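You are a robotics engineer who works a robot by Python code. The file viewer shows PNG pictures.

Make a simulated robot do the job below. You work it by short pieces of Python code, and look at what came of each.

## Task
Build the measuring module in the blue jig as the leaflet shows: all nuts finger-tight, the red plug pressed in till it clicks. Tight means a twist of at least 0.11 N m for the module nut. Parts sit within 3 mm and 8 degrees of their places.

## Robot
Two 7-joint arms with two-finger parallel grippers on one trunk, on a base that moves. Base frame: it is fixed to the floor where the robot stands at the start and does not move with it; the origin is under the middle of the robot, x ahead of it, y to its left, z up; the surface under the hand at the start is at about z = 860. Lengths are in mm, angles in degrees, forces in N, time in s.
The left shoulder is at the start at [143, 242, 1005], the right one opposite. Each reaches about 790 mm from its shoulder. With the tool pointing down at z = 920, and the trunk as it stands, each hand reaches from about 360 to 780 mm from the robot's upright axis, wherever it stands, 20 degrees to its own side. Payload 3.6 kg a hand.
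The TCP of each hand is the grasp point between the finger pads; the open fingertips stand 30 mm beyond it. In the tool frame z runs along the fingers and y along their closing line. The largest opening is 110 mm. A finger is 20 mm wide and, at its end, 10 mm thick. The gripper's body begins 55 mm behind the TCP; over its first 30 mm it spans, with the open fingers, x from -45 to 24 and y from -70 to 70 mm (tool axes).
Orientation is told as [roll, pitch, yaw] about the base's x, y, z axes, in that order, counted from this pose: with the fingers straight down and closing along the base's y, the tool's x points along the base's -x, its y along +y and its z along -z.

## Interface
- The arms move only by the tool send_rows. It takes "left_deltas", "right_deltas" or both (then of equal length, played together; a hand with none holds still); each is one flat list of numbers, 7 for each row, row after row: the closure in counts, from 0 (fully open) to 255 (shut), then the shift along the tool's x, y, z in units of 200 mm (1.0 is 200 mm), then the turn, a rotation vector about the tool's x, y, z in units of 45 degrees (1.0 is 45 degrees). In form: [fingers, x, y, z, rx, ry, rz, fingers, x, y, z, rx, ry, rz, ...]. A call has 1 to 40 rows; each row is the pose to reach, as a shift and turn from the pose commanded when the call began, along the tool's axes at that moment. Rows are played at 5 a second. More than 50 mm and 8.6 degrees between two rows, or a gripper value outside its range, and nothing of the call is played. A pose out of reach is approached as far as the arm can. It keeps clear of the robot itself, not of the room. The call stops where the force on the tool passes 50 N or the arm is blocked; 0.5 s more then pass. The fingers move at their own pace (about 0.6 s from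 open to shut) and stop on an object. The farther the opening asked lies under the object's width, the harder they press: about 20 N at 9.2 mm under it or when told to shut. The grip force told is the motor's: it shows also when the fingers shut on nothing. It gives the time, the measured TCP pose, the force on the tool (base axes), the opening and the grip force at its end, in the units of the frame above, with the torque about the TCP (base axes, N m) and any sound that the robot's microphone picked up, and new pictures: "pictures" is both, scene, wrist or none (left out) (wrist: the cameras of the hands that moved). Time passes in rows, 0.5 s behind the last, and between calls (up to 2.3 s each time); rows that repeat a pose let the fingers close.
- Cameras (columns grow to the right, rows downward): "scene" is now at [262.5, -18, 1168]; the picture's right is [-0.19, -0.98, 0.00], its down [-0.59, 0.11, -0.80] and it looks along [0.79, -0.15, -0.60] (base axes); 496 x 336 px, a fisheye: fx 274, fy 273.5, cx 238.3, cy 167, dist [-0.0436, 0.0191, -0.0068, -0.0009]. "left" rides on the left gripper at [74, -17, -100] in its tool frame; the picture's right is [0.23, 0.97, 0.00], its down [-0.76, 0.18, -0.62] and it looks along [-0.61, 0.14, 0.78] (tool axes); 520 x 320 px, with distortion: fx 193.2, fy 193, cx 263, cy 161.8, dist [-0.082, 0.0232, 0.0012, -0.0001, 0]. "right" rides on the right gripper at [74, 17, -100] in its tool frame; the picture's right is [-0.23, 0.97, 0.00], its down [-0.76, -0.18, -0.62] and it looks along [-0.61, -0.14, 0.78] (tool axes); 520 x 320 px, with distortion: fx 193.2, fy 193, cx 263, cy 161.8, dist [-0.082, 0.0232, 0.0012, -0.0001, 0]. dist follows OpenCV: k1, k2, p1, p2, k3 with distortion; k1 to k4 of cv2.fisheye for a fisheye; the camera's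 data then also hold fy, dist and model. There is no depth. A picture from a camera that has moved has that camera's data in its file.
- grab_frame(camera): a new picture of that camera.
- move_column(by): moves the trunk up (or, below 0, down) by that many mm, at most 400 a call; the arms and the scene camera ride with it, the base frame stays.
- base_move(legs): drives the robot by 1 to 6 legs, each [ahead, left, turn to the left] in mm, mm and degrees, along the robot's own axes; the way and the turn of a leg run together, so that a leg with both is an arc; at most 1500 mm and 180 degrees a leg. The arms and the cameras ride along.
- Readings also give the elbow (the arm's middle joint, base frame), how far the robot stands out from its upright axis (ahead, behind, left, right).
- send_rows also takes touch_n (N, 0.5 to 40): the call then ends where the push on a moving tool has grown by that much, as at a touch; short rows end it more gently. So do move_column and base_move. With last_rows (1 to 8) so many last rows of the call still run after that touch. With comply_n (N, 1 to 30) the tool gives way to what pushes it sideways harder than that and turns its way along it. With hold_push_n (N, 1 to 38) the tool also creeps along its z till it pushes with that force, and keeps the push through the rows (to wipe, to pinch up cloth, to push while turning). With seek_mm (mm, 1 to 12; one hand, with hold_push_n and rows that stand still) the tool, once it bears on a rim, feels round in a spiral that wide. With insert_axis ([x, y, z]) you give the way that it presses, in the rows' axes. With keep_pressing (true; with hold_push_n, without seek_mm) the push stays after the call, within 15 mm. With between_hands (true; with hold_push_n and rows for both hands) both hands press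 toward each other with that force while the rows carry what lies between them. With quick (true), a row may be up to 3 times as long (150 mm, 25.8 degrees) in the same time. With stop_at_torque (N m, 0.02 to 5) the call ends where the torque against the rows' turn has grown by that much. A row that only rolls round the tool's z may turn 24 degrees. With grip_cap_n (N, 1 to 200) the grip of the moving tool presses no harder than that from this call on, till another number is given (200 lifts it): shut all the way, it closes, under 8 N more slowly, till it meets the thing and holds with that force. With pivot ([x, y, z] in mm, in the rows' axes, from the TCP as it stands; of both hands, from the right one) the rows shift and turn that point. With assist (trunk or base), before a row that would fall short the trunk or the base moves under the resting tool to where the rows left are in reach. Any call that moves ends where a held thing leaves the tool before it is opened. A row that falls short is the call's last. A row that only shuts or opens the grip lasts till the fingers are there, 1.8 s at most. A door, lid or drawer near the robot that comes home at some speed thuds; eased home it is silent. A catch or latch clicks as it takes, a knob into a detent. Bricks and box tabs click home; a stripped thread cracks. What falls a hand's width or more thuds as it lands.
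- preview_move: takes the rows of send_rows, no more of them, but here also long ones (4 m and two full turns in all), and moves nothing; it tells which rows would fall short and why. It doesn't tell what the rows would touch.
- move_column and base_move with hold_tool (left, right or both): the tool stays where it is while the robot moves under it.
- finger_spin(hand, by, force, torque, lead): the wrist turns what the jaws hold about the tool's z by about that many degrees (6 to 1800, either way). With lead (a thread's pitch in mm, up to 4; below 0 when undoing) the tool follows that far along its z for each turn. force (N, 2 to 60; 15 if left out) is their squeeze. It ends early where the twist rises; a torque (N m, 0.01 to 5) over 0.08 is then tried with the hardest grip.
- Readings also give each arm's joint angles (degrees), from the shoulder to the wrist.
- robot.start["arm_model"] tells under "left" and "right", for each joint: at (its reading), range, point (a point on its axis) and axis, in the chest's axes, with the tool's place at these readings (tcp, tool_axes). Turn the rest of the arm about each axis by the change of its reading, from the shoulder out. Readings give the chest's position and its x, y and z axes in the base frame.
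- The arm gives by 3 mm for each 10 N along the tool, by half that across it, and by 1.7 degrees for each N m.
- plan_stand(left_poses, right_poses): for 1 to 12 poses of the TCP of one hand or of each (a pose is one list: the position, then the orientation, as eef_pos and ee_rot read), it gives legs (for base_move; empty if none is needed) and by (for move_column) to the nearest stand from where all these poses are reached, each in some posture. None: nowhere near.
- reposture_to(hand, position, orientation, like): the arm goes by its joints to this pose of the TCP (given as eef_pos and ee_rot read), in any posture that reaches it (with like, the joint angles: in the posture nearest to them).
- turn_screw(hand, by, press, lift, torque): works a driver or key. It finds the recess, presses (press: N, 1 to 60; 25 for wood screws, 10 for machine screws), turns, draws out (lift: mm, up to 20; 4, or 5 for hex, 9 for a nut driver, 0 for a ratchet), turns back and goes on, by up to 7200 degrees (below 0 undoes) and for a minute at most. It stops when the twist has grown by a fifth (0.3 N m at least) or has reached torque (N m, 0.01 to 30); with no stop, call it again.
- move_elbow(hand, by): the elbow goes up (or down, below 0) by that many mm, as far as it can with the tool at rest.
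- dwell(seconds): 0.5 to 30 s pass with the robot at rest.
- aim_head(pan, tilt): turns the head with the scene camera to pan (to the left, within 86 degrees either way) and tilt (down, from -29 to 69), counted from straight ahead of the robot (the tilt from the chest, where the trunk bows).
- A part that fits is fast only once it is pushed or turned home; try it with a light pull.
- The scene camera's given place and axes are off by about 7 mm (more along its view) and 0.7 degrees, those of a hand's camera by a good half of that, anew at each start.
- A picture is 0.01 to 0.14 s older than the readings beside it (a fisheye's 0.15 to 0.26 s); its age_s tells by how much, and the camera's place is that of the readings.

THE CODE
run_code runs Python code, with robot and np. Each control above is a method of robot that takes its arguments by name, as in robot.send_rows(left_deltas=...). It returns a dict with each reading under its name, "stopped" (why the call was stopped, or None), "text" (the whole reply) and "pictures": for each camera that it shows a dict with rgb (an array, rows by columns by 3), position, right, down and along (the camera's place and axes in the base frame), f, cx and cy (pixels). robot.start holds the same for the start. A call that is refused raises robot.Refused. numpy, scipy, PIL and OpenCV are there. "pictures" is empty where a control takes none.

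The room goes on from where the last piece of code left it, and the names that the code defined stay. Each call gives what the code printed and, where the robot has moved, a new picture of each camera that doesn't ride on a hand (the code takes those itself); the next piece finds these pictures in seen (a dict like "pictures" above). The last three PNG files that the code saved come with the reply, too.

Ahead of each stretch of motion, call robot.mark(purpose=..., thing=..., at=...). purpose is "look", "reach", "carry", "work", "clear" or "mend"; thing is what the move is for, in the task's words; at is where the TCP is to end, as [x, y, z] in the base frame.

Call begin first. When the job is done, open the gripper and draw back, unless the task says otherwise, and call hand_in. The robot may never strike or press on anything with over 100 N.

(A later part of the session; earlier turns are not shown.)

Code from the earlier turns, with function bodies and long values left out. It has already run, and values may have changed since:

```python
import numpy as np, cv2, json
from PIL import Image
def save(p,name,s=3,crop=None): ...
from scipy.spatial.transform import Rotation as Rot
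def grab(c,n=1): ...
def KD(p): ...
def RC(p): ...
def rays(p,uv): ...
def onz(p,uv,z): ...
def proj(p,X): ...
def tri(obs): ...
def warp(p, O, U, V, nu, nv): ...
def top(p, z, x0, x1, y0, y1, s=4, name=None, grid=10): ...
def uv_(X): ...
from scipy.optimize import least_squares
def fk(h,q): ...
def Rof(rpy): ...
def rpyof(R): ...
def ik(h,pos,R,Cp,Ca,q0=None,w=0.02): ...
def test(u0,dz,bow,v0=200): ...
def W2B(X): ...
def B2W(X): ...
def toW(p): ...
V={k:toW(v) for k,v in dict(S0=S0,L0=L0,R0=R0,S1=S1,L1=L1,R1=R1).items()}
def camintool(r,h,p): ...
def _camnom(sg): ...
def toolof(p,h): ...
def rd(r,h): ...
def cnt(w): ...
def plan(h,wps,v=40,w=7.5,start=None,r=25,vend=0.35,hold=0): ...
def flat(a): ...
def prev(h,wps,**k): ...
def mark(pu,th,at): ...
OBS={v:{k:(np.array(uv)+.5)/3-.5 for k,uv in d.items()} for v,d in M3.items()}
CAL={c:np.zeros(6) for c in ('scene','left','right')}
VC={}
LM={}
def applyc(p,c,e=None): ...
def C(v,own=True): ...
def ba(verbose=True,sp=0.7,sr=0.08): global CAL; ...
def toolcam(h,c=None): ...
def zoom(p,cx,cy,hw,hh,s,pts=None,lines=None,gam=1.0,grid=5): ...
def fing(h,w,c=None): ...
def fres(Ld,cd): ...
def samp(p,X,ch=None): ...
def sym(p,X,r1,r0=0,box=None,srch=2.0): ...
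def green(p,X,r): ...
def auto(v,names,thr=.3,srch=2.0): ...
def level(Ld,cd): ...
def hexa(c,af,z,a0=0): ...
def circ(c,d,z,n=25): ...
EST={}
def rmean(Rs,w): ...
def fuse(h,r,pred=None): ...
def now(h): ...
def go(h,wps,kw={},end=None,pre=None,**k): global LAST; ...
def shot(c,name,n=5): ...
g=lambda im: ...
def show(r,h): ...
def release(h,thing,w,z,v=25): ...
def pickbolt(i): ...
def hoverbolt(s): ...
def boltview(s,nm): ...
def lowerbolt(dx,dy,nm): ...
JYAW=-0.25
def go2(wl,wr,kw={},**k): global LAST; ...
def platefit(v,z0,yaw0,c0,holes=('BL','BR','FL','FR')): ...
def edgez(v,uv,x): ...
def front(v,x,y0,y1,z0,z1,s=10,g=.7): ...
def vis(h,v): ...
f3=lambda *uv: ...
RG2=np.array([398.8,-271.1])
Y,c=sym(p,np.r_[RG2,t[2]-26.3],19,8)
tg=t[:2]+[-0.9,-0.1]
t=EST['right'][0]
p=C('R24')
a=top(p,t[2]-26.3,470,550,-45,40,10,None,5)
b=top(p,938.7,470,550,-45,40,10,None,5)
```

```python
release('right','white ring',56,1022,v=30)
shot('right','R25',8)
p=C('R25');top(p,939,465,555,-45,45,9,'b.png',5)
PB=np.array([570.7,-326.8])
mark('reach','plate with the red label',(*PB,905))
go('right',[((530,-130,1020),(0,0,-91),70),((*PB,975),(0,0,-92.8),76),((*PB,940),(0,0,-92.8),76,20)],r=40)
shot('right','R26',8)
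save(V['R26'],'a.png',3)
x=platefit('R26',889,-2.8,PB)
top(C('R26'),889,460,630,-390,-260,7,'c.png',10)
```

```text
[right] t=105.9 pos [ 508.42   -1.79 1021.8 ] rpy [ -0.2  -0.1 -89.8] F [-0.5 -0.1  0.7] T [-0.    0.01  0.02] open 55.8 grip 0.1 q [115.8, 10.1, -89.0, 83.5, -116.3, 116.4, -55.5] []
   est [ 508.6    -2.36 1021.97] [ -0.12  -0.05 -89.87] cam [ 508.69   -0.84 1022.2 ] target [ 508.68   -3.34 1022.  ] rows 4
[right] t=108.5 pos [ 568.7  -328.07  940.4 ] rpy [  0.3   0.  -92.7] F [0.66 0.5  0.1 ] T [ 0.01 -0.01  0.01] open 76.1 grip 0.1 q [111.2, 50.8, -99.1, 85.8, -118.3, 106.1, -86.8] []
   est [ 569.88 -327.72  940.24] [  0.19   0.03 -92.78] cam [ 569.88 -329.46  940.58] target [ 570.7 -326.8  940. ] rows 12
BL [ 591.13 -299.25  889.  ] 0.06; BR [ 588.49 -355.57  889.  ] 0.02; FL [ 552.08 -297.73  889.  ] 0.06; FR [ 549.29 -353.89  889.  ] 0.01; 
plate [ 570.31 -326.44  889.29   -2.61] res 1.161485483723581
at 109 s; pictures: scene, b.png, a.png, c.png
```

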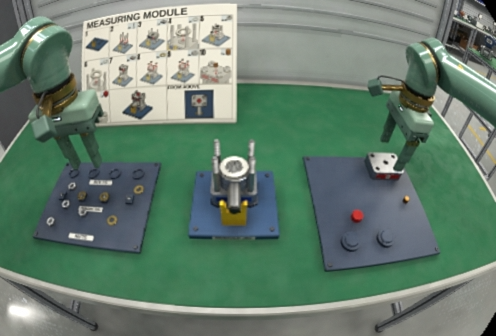

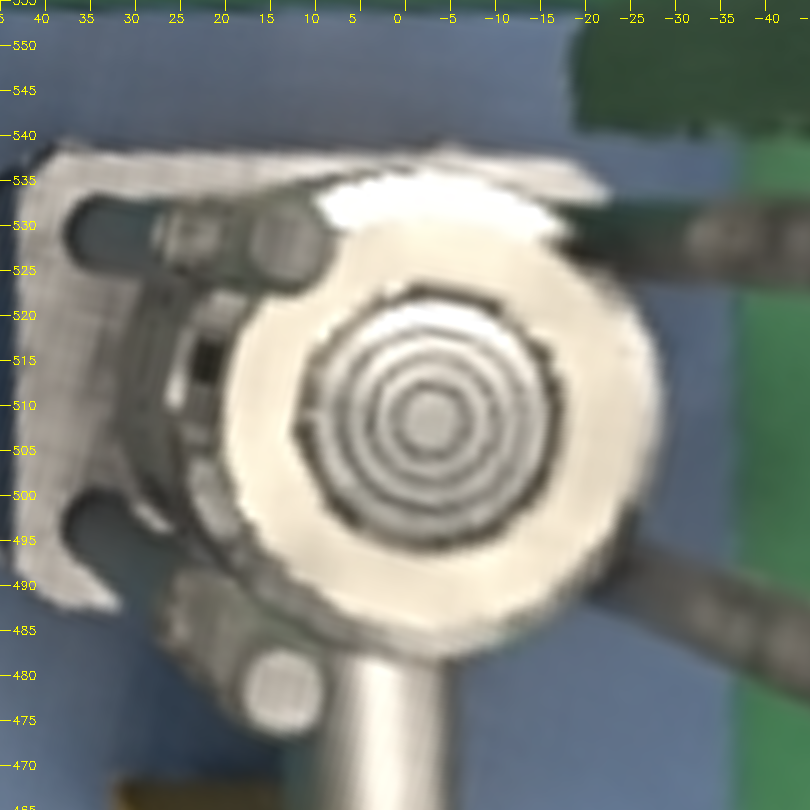

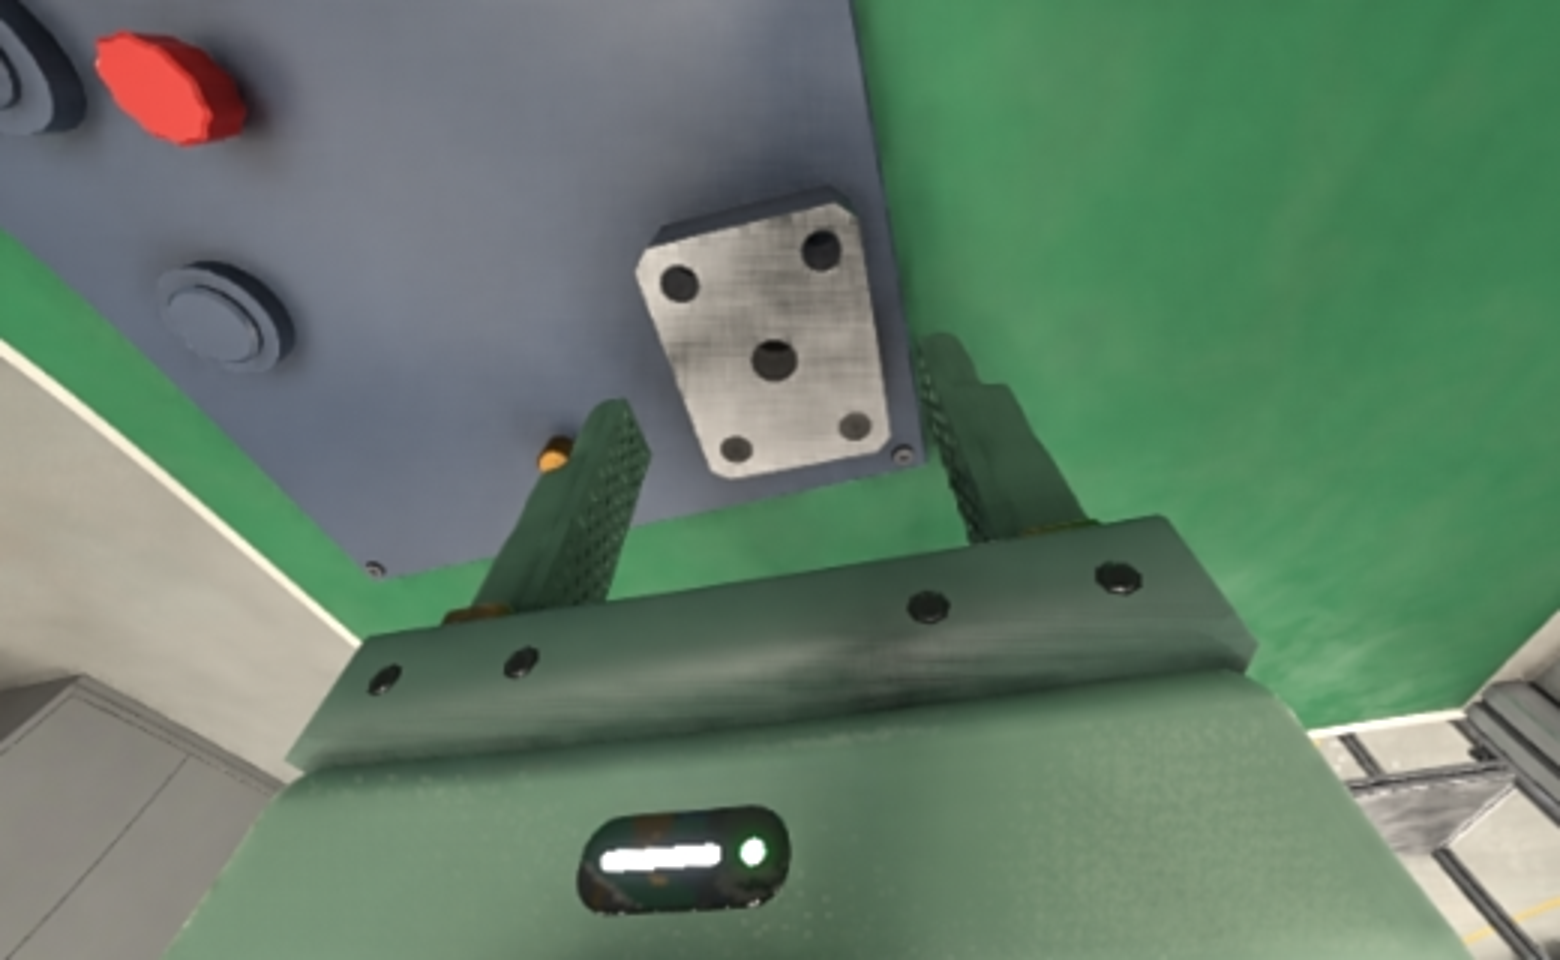

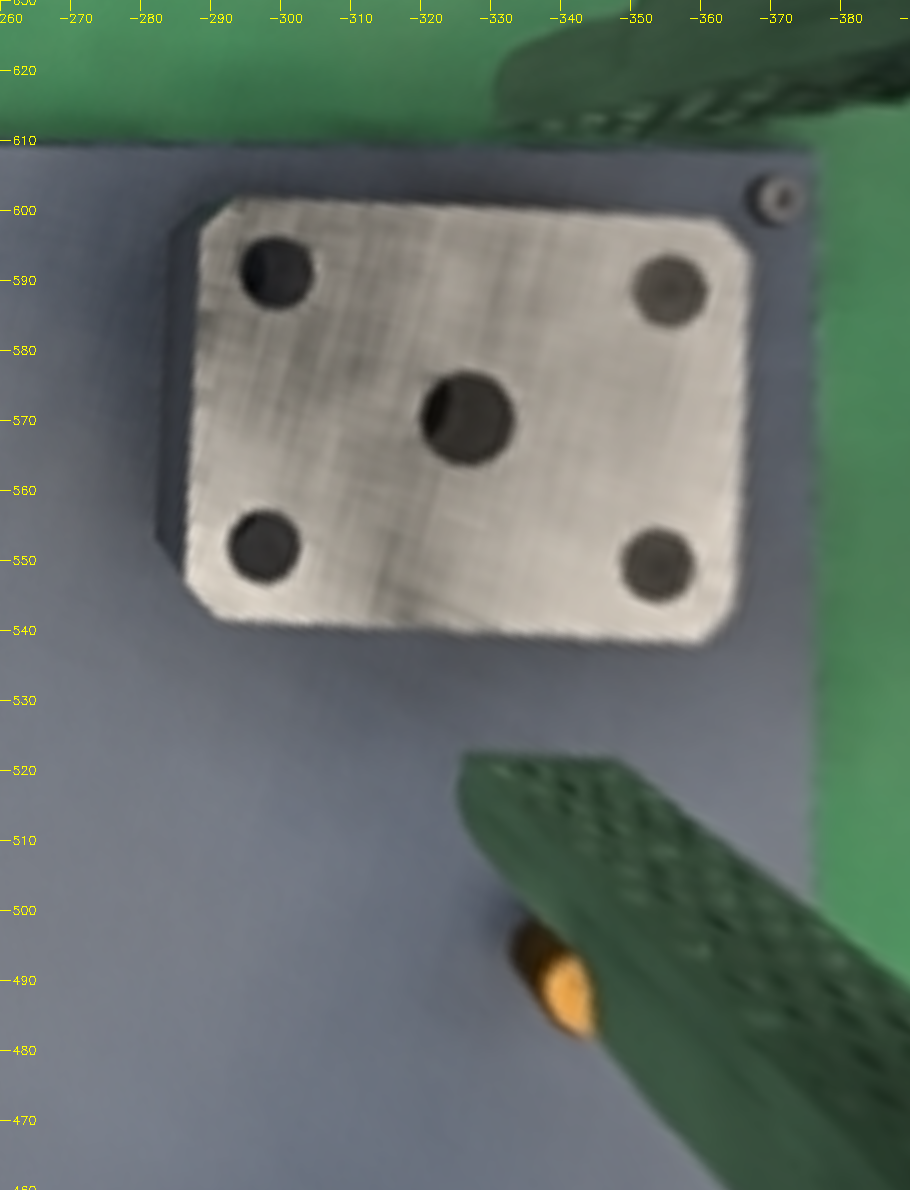

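```python
PB=np.array([570.3,-326.5])
mark('reach','plate with the red label',(*PB,904))
r=go('right',[((*PB,904),(0,0,-92.65),72,15)],end=0)
shot('right','R27',8)
x=platefit('R27',889.2,-2.65,PB)
t,R=EST['right'];offB=R.T@(x[:3]-t);dyaw=x[3]-rpyof(R)[2];print(offB,dyaw)
assert 57<r['right_opening']<62
yaw=JYAW-dyaw;tg=np.array([508.6,-1.8])-(Rof([0,0,yaw])@offB)[:2]
mark('carry','plate with the red label',(*tg,978))
go('right',[((t[0],t[1],925),None,None,15),((560,-295,985),None,None,35),((520,-100,1040),(0,0,yaw),None,35),((*tg,1040),(0,0,yaw),None,30),((*tg,1023),(0,0,yaw),None,10)],r=20)
shot('right','R28',8);shot('scene','S15',8)
save(V['R28'],'a.png',3)
t,R=EST['right'];c=t+R@offB;x=platefit('R28',c[2],JYAW,c[:2])
p=C('R28');a=top(p,902,455,565,-20,70,9,None,5);b=top(p,977,455,565,-20,70,9,None,5)
Image.fromarray(np.hstack([a,b])).save('b.png')
Image.fromarray(zoom(V['S15'],235,160,45,60,10,gam=.8)).save('c.png')
```

```text
[right] t=110.5 pos [ 570.22 -325.25  904.3 ] rpy [  0.2  -0.  -92.7] F [-2.49  0.24  1.2 ] T [-0.01 -0.06 -0.06] open 59.9 grip 20.1 q [106.5, 50.3, -98.8, 85.4, -118.6, 101.4, -84.3] []
   est [ 570.29 -325.97  903.93] [  0.1    0.02 -92.71] cam [ 570.42 -325.89  903.12] target [ 570.3 -326.5  904. ] rows 6
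BL [ 591.17 -300.29  889.2 ] 0.04; BR [ 588.62 -357.01  889.2 ] 0.01; FL [ 551.79 -298.92  889.2 ] 0.12; FR [ 549.18 -355.32  889.2 ] 0.02; 
plate [ 570.4  -327.29  890.06   -2.46] res 1.599179576433798
[-1.31  0.14 13.88] 90.25130663515755
[right] t=114.3 pos [ 509.61   -0.52 1023.1 ] rpy [ -0.1  -0.1 -90.9] F [ 0.19  0.84 -7.1 ] T [-0.01  0.02  0.02] open 59.9 grip 20.6 q [116.1, 9.8, -88.5, 83.0, -116.8, 117.3, -55.0] []
   est [ 509.03   -0.56 1022.92] [ -0.07  -0.04 -90.72] cam [ 509.43   -0.8  1022.38] target [ 508.47   -0.48 1023.  ] rows 16
BL [ 529.17   26.07 1009.04] 0.18; BR [ 528.34  -30.3  1009.04] 0.01; FL [ 490.05   25.93 1009.04] 0.33; FR [ 489.15  -29.99 1009.04] 0.02; 
plate [ 509.23   -2.02 1009.08   -0.62] res 2.3277972246730627
at 114 s; pictures: scene, a.png, b.png, c.png
```

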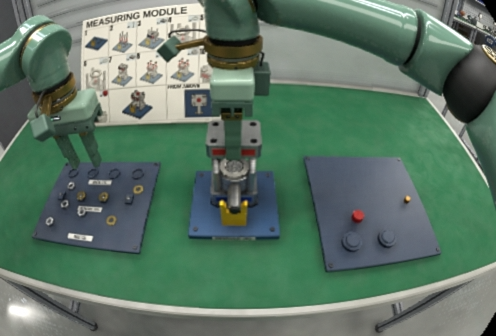

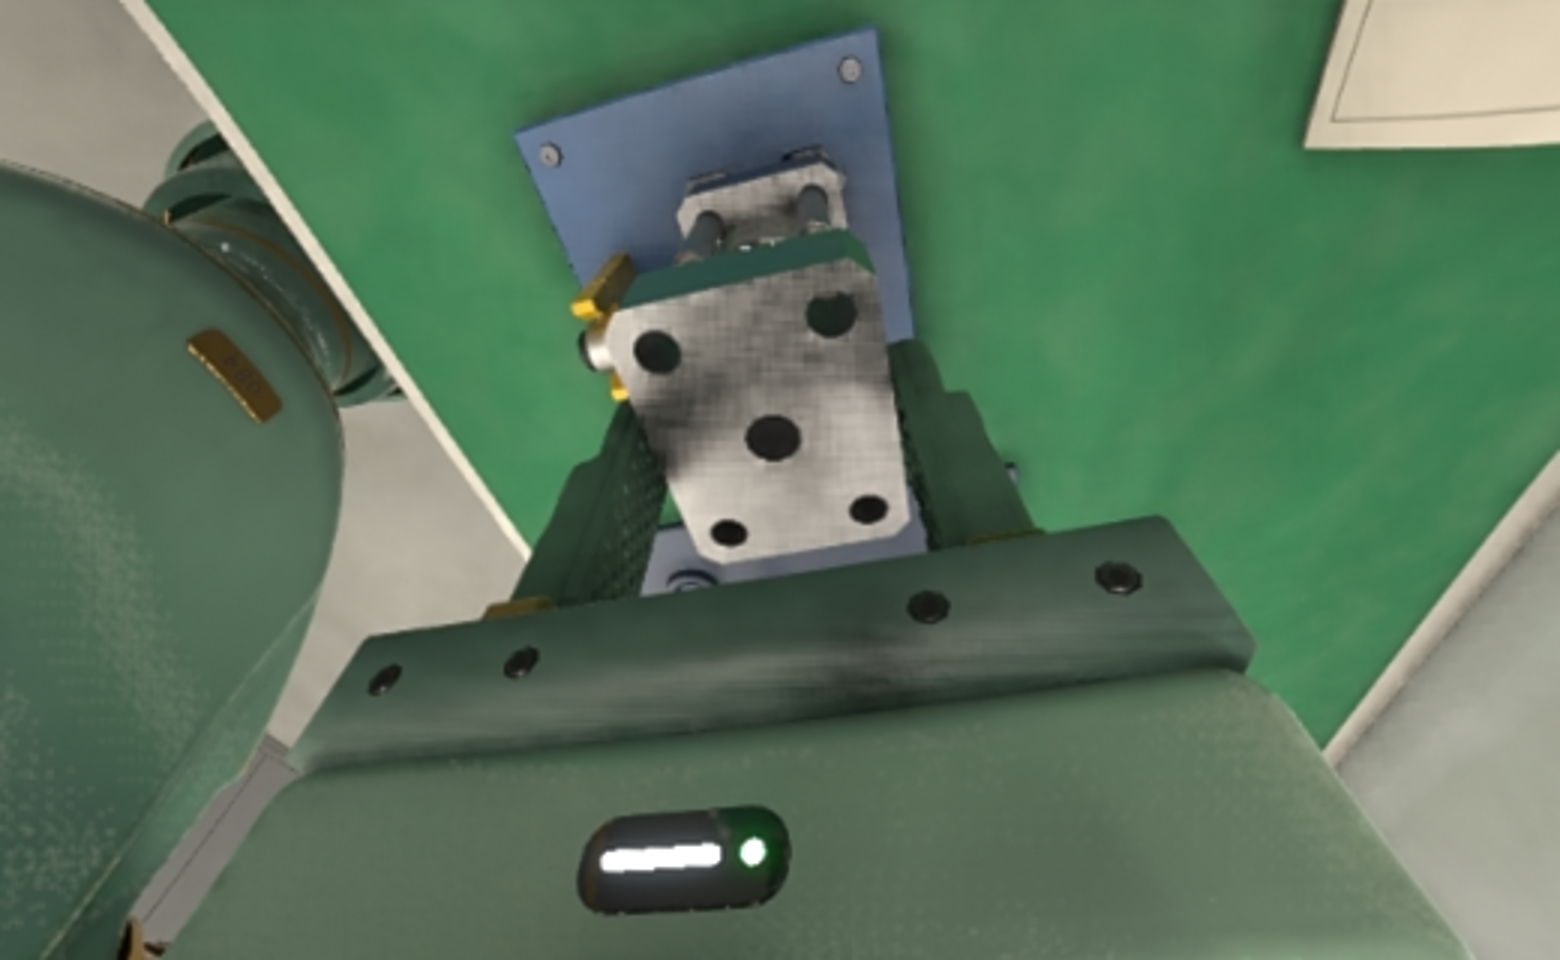

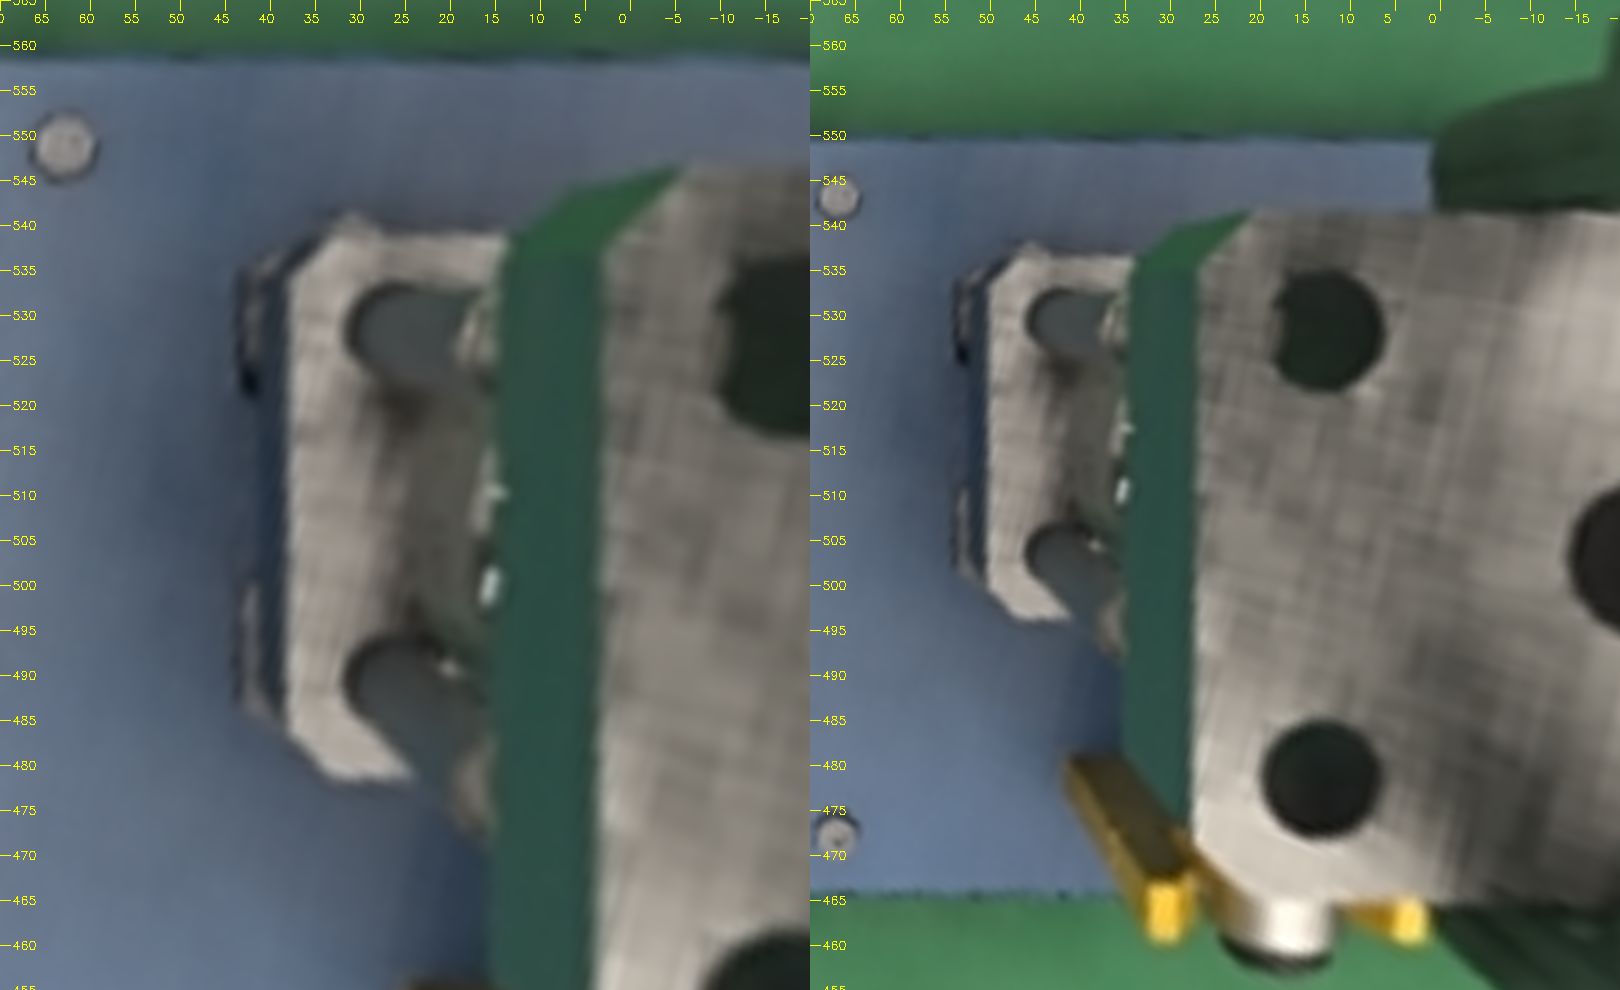

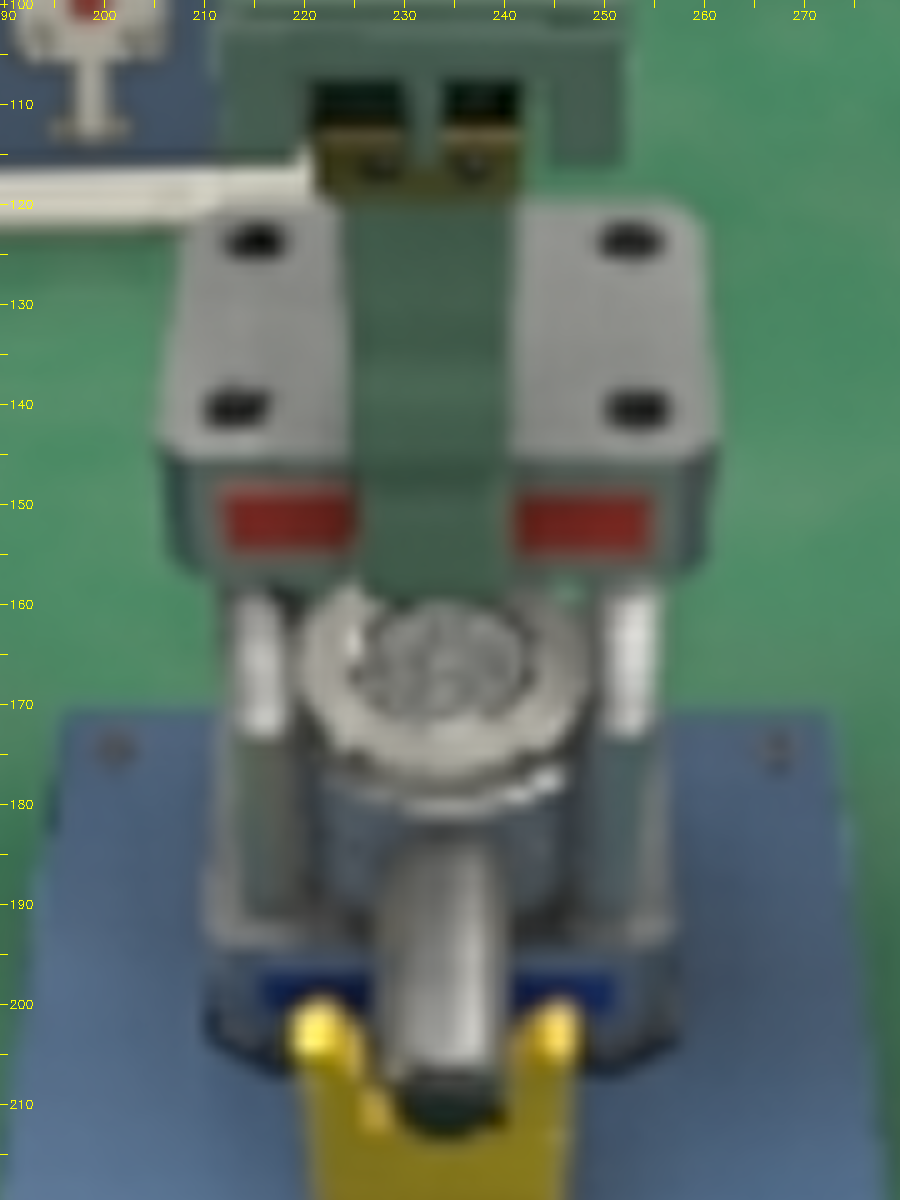

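```python
t,R=EST['right'];tg=t[:2]+[-0.9,0.3];yaw=rpyof(R)[2]+0.3
mark('carry','plate with the red label',(*tg,978))
go('right',[((*tg,1020),(0,0,yaw),None,2.5),((*tg,1008),None,None,3),((*tg,985),None,None,5),((*tg,973),None,None,3)],kw=dict(touch_n=6),r=1)
shot('right','R29',6);shot('scene','S16',6)
save(V['R29'],'a.png',3)
Image.fromarray(front('S16',479,-55,55,860,1020,6)).save('c.png')
```

```text
[right] t=118.0 pos [508.62  -0.73 978.7 ] rpy [ -0.1  -0.1 -90.5] F [-0.5   0.66 -5.8 ] T [-0.01 -0.03  0.  ] open 59.9 grip 20.1 q [111.2, 10.3, -90.0, 85.6, -118.8, 112.7, -51.6] ["stopped in row 16 (right hand): the force on the tool changed by as much as was asked; the commanded pose now lies on the row's line, as far along as the tool got"]
   est [508.61  -0.52 978.24] [ -0.09  -0.09 -90.48] cam [508.59  -0.15 977.42] target [508.13  -0.26 973.  ] rows 16
at 118 s; pictures: scene, a.png, c.png
```

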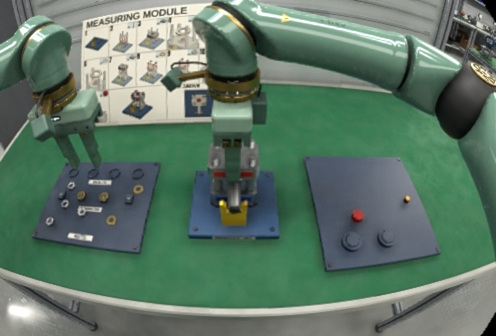

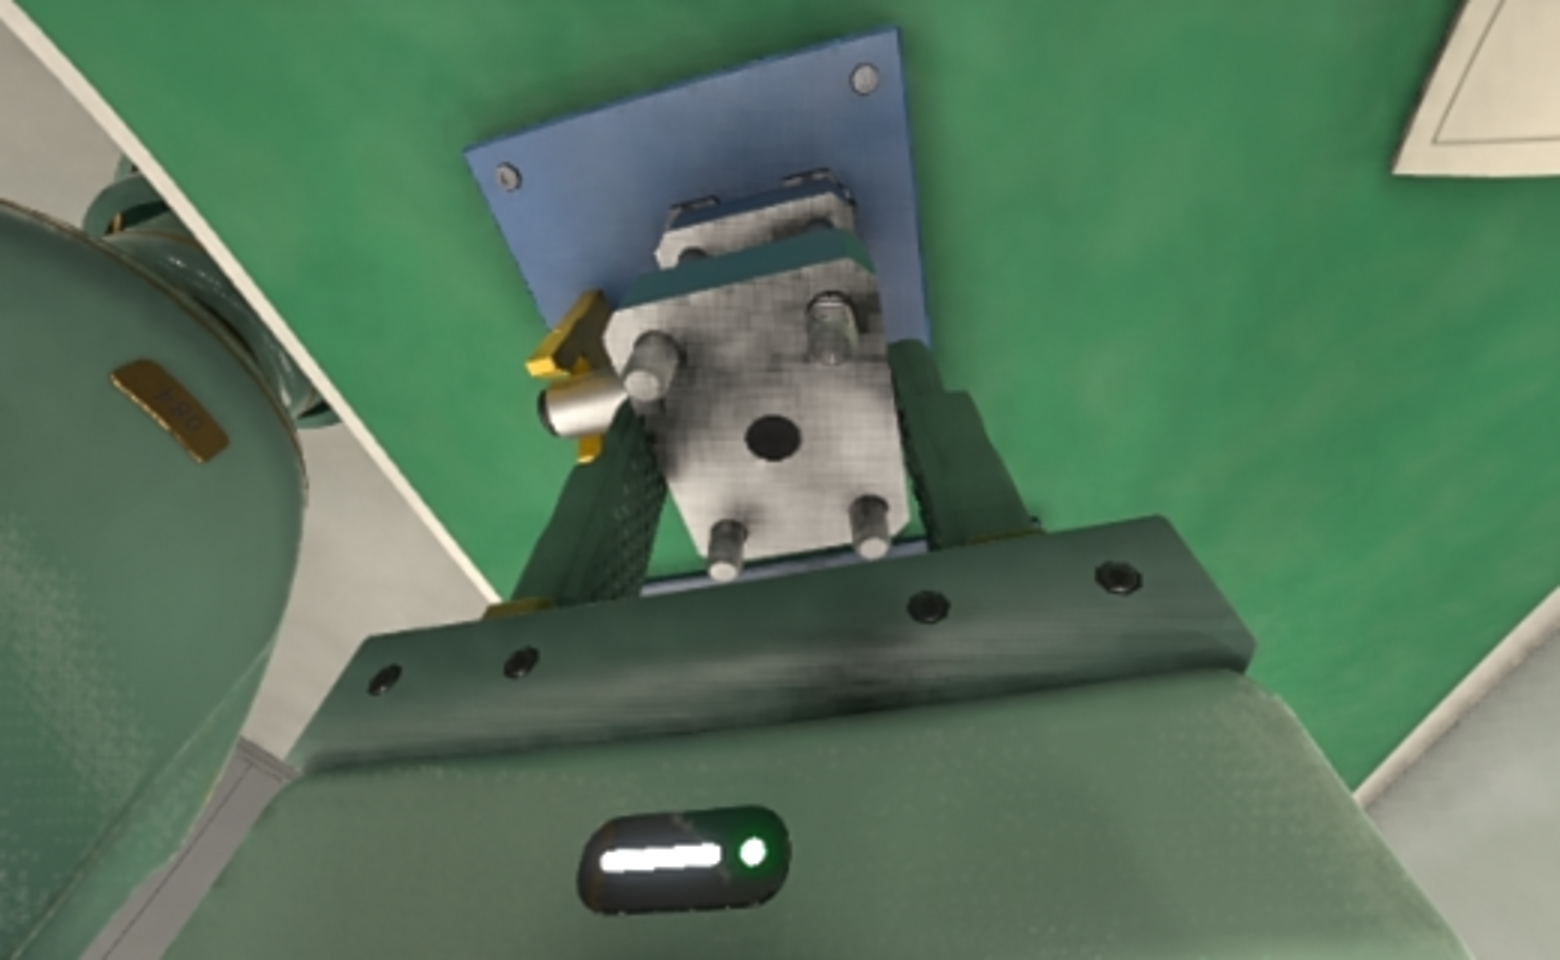

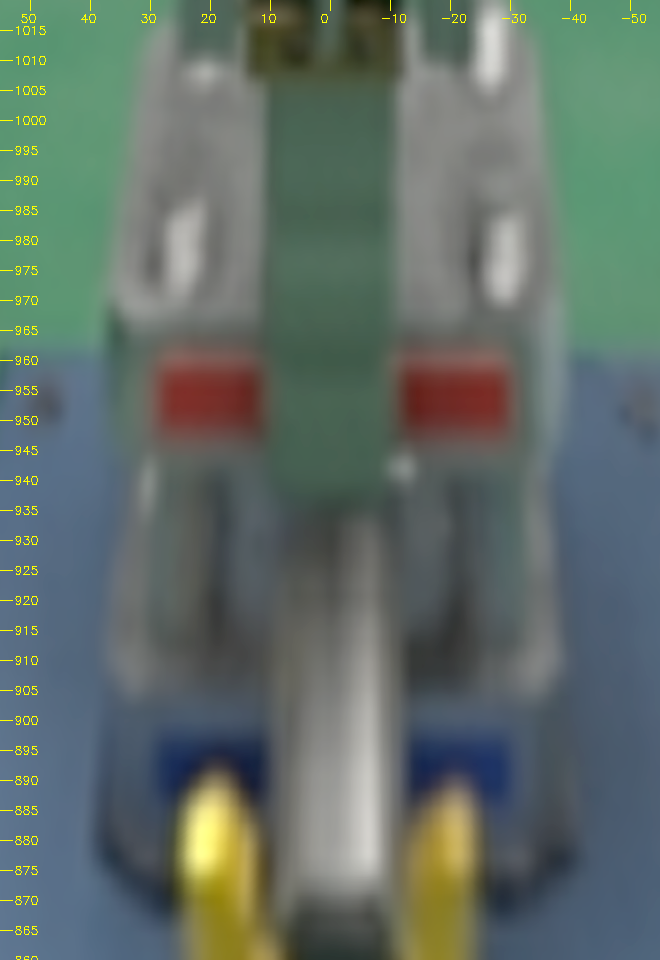

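```python
release('right','plate with the red label',70,1022,v=30)
shot('right','R30',8)
p=C('R30');a=top(p,963.5,465,555,-50,50,8,None,5);b=top(p,977.3,465,555,-50,50,8,None,5)
Image.fromarray(np.hstack([a,b])).save('b.png')
PIN=np.array([480.3,-350.0]);WS2=LM['ws2'][:2]
mark('reach','washer',(*WS2,903))
go2([((*WS2,926),(0,0,5),30,20)],[((495,-120,1022),(0,0,-88),50),((*PIN,960),(0,0,-80),24)],r=40)
shot('left','L19',8);shot('right','R31',8);shot('scene','S17',8)
auto('L19',['wf1','wf2','labN','labB','ws2','ws3','n1','n2','n3','n4'],thr=.4)
top(C('L19'),876,465,535,215,325,12,'a.png',5)
Image.fromarray(front('S17',479,-55,55,860,1020,6)).save('c.png')
```

```text
[right] t=119.2 pos [ 509.64   -1.6  1022.3 ] rpy [ -0.1  -0.1 -90.5] F [0.45 0.73 0.7 ] T [-0.01  0.02  0.02] open 70.2 grip 0.1 q [116.5, 9.9, -89.2, 83.1, -115.8, 116.4, -55.1] []
   est [ 509.05   -0.89 1022.12] [ -0.09  -0.08 -90.5 ] cam [ 509.16   -0.56 1022.11] target [ 508.61   -0.52 1022.  ] rows 3
[left] t=122.1 pos [493.54 252.08 928.1 ] rpy [ 0.  -0.2  5.3] F [ 0.34 -0.29 -0.8 ] T [-0.01 -0.02  0.01] open 31.2 grip 0.1 q [116.7, 53.1, -105.3, 110.6, -114.8, 100.1, -149.0] []
   est [492.95 251.27 927.34] [ 0.01 -0.11  5.16] target [492.56 251.02 926.  ]
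[right] t=122.1 pos [ 479.85 -349.6   959.7 ] rpy [  0.    0.4 -79.8] F [-0.51 -0.33 -0.8 ] T [0.01 0.02 0.  ] open 24.1 grip 0.2 q [117.3, 66.6, -99.9, 108.0, -119.5, 111.3, -95.8] []
   est [ 480.11 -349.9   959.53] [ -0.01   0.22 -79.92] target [ 480.3 -350.   960. ]
L19 wf1[-0.5  0.3] wf2[-0.8  0.2] (labB x 0.22) ws2[-0.9  0.1] ws3[-1.4 -0.6] n1[-0.7  0.1] n2[-0.8 -0.2] n3[-0.9 -0.3] n4[-0.4 -0.2]
at 122 s; pictures: scene, b.png, a.png, c.png
```

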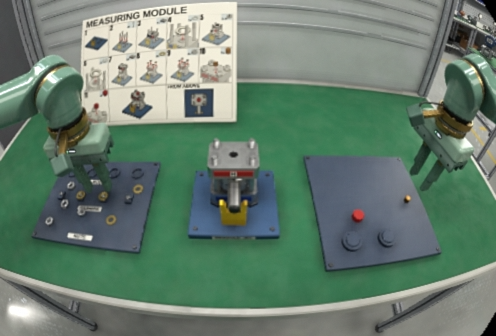

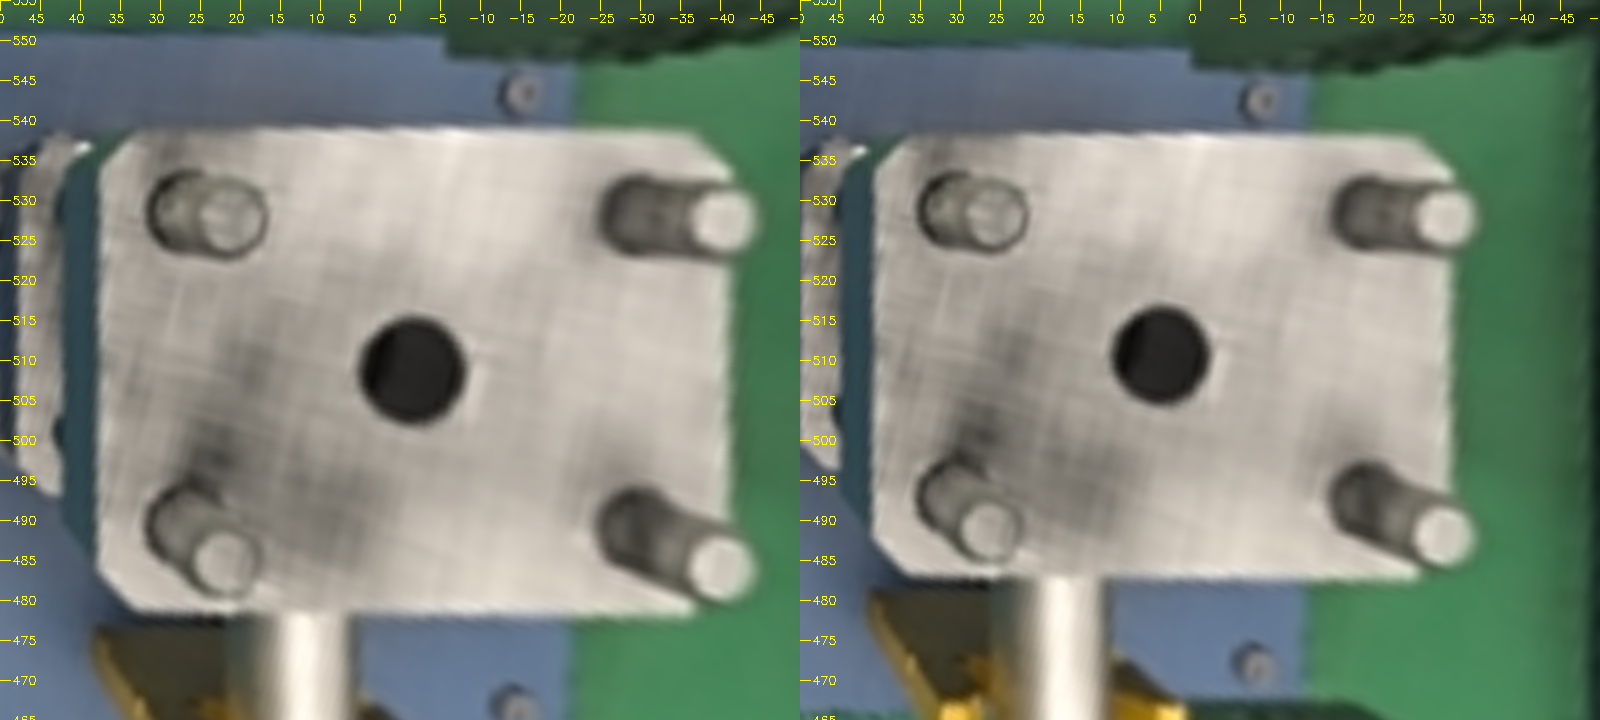

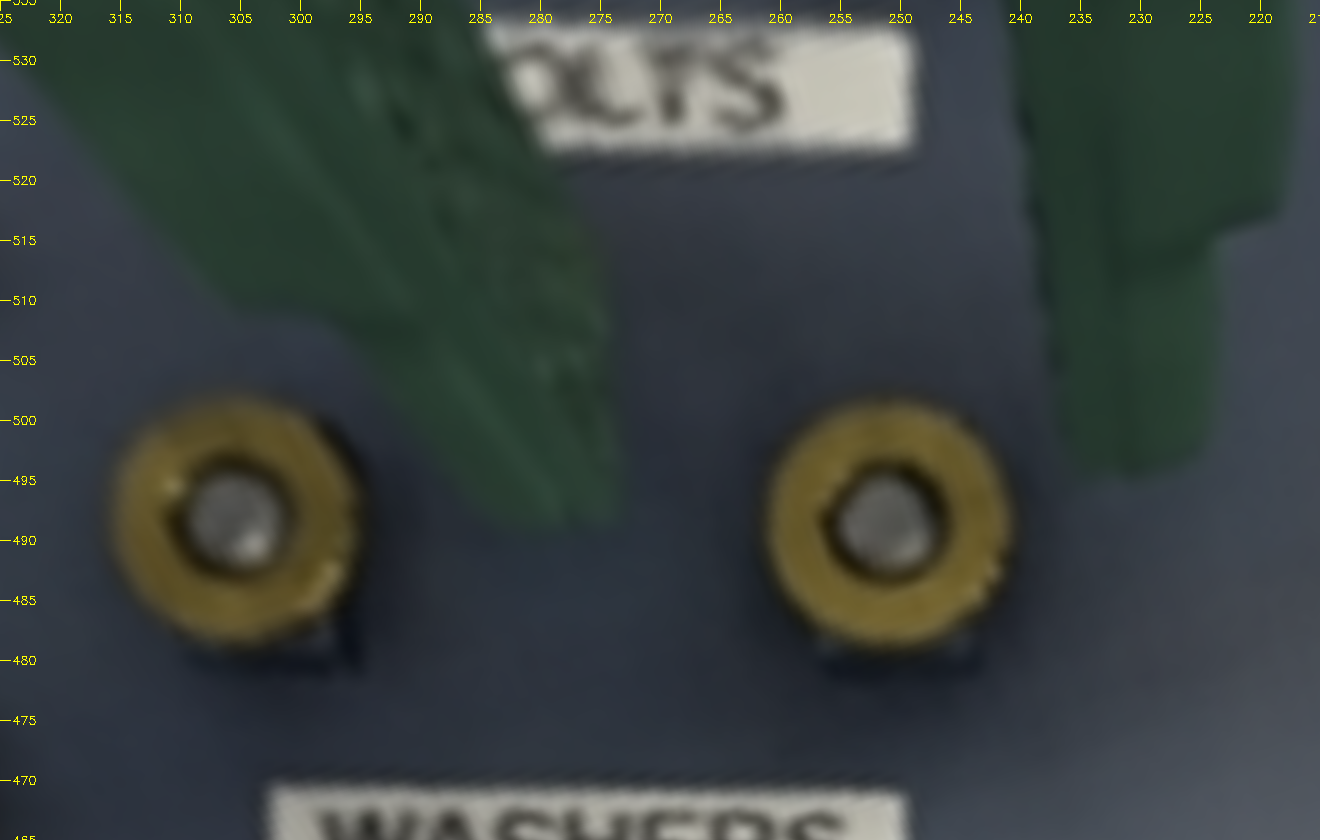

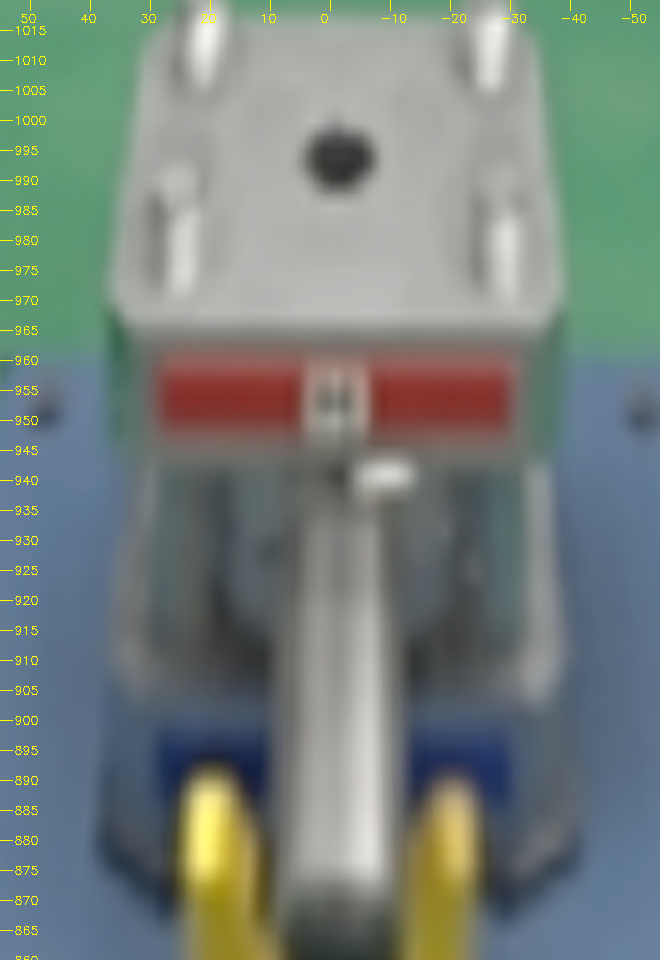

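```python
W_=np.array([491.6,251.0])
mark('reach','washer',(*W_,903))
r=go('left',[((*W_,903),(0,0,5),28,10)],end=0)
shot('left','L20',8)
t=EST['left'][0];p=C('L20');Y,c=sym(p,np.r_[W_,t[2]-27],11,5);print(Y,c,Y-t)
Image.fromarray(zoom(p,265,130,40,30,16,lines=[proj(p,circ(Y,20,Y[2])),proj(p,circ(Y,10.5,Y[2]))],gam=.7)).save('a.png')
```

```text
[left] t=123.7 pos [493.52 251.86 904.8 ] rpy [ 0.1 -0.1  4.7] F [ 0.13  0.71 -0.2 ] T [ 0.04 -0.01  0.06] open 18.6 grip 20.5 q [113.6, 52.9, -106.0, 110.6, -116.2, 97.0, -147.7] []
   est [492.48 250.99 903.74] [ 0.04 -0.04  4.85] cam [492.9  249.43 903.73] target [491.6 251.  903. ] rows 6
[491.36 250.69 876.74] 0.4013743996620178 [ -1.12  -0.3  -27.  ]
at 124 s; pictures: scene, a.png
```

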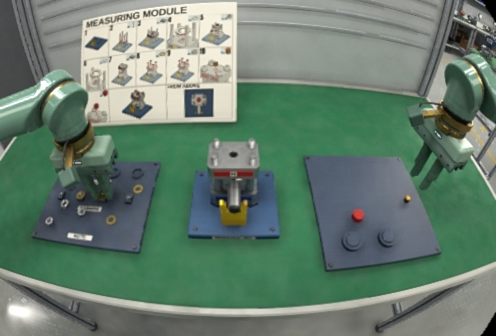

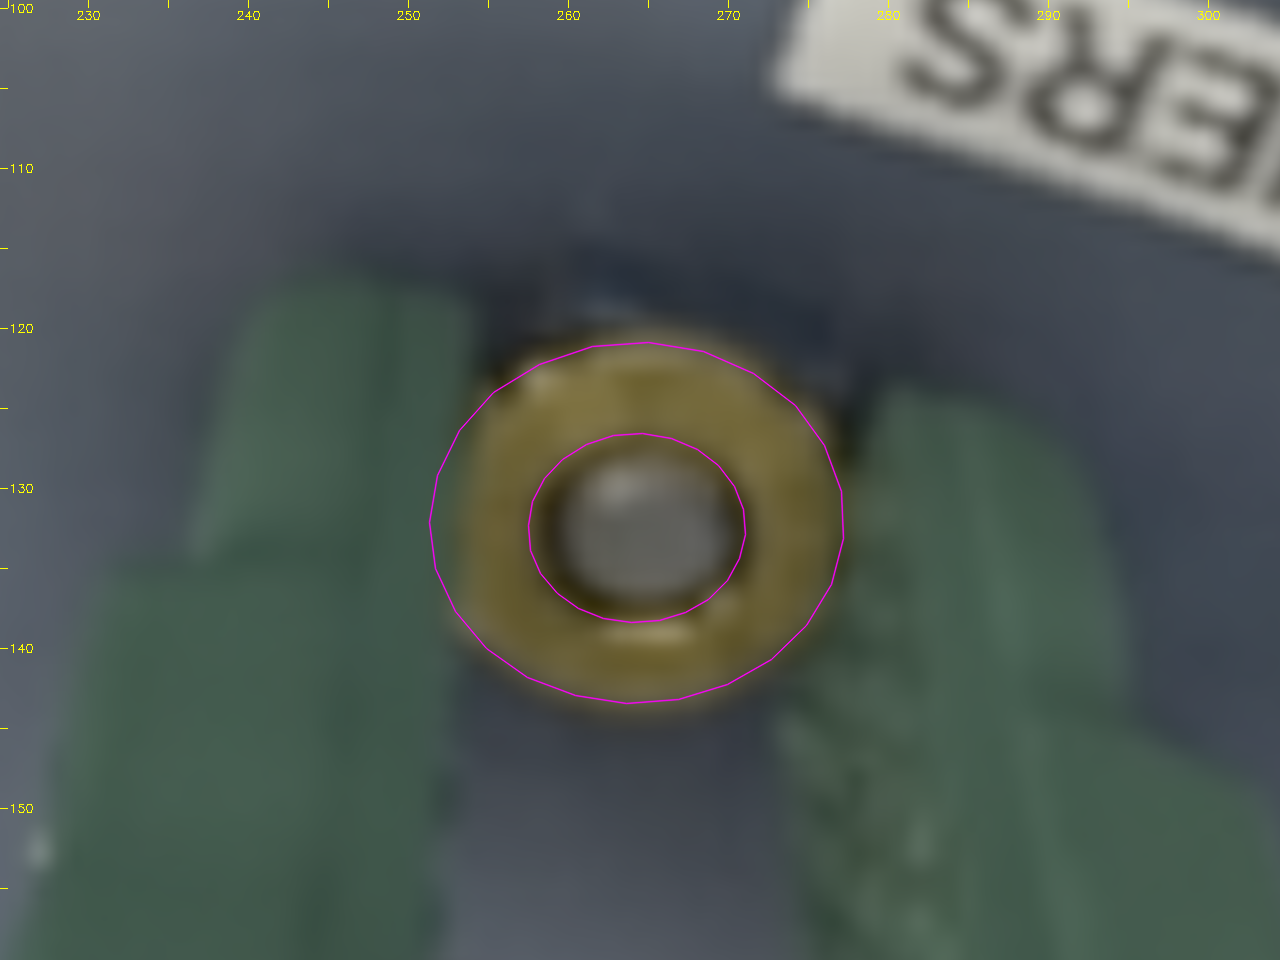

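```python
auto('L20',['wf1','wf2','labN','ws3','n1','n2','n3','n4'],thr=.4)
def pnp(v,pts=None,sp=3,sr=.08):
    """fit this view's pose correction to known landmarks"""
    o=OBS.get(v,{});X=np.array([LM[k] for k in o]);uv=np.array([o[k] for k in o])
    def f(e): return np.r_[(proj(applyc(V[v],CAL[V[v]['cam']],e),X)-uv).ravel()/.2,e[:3]/sp,e[3:]/sr]
    s=least_squares(f,np.zeros(6));VC[v]=s.x;print('pnp',v,s.x,'rms px %.2f'%(np.sqrt((s.fun[:-6]**2).mean())*.2));return s.x
def vtool(v):
    p=V[v];t,R=p['tool'];e=VC.get(v,np.zeros(6));dR=Rot.from_rotvec(np.radians(e[3:])).as_matrix();cp=np.array(p['position'])
    return cp+e[:3]+dR@(t-cp),dR@R
pnp('L20');t,R=vtool('L20');Y,c=sym(C('L20'),np.r_[LM['ws2'][:2],876.0],11,5);offW=R.T@(Y-t);print('tool',t,'washer',Y,'in tool',offW)
TIP=dict(BL=np.array([528.3,26.0]),BR=np.array([527.9,-30.0]),FL=np.array([488.9,26.4]),FR=np.array([488.5,-29.8]))
def hoverwasher(s,off,yaw):
    t=EST['left'][0];tg=TIP[s]-(Rof([0,0,yaw])@off)[:2]
    mark('carry','washer',(*tg,995));d=(t[:2]-tg)/np.linalg.norm(t[:2]-tg)
    return go('left',[((t[0],t[1],t[2]+22),None,None,14),((*(t[:2]-d*25),985),None,None),((*(tg+d*100),1026),(0,0,yaw),None),((*tg,1026),(0,0,yaw),None,30),((*tg,1011),(0,0,yaw),None,9)],r=18)
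def washerview(s,nm,off):
    shot('left',nm,8);p=C(nm);t,R=EST['left'];w=t+R@off;S=TIP[s]
    x0,y0=int(S[0]//5*5)-15,int(S[1]//5*5)-15
    a=top(p,w[2],x0,x0+35,y0,y0+35,18,None,5);b=top(p,978.3,x0,x0+35,y0,y0+35,18,None,5)
    Y,c=sym(p,w,11,5);print('washer',Y,round(c,2),'pred',w)
    H,c=sym(p,[508.6,-1.8,963.7],9,0);print('hole',H,round(c,2))
    Image.fromarray(np.hstack([a,b])).save('a.png');top(p,978.3,465,555,-55,50,9,'b.png',5)
hoverwasher('BR',offW,5);washerview('BR','L21',offW)
```

```text
L20 wf1[-0.4  0.3] wf2[0.1 0.2] (ws3 x 0.41) n1[-0.6  0.6] n2[-1.   0.7] n3[-0.7  0.9] n4[-0.8  0.9]
pnp L20 [ 0.61 -0.38 -0.66  0.06 -0.01 -0.13] rms px 0.14
tool [493.16 250.55 903.11] washer [492.1  250.31 876.  ] in tool [ 1.1  -0.2  27.11]
[left] t=126.9 pos [ 528.67  -30.56 1010.2 ] rpy [0.2 0.  5.2] F [ 0.17 -0.15 -0.2 ] T [-0.02  0.   -0.01] open 18.6 grip 20.5 q [120.2, 3.3, -97.3, 73.6, -106.5, 108.3, -139.9] []
   est [ 529.26  -30.29 1010.84] [ 0.1  -0.    5.13] cam [ 531.04  -31.3  1011.56] target [ 528.98  -29.7  1011.  ] rows 14
washer [528.54 -30.75 983.73] 0.63 pred [528.18 -30.54 983.73]
hole [510.79   0.09 963.7 ] 0.03
at 127 s; pictures: scene, a.png, b.png
```

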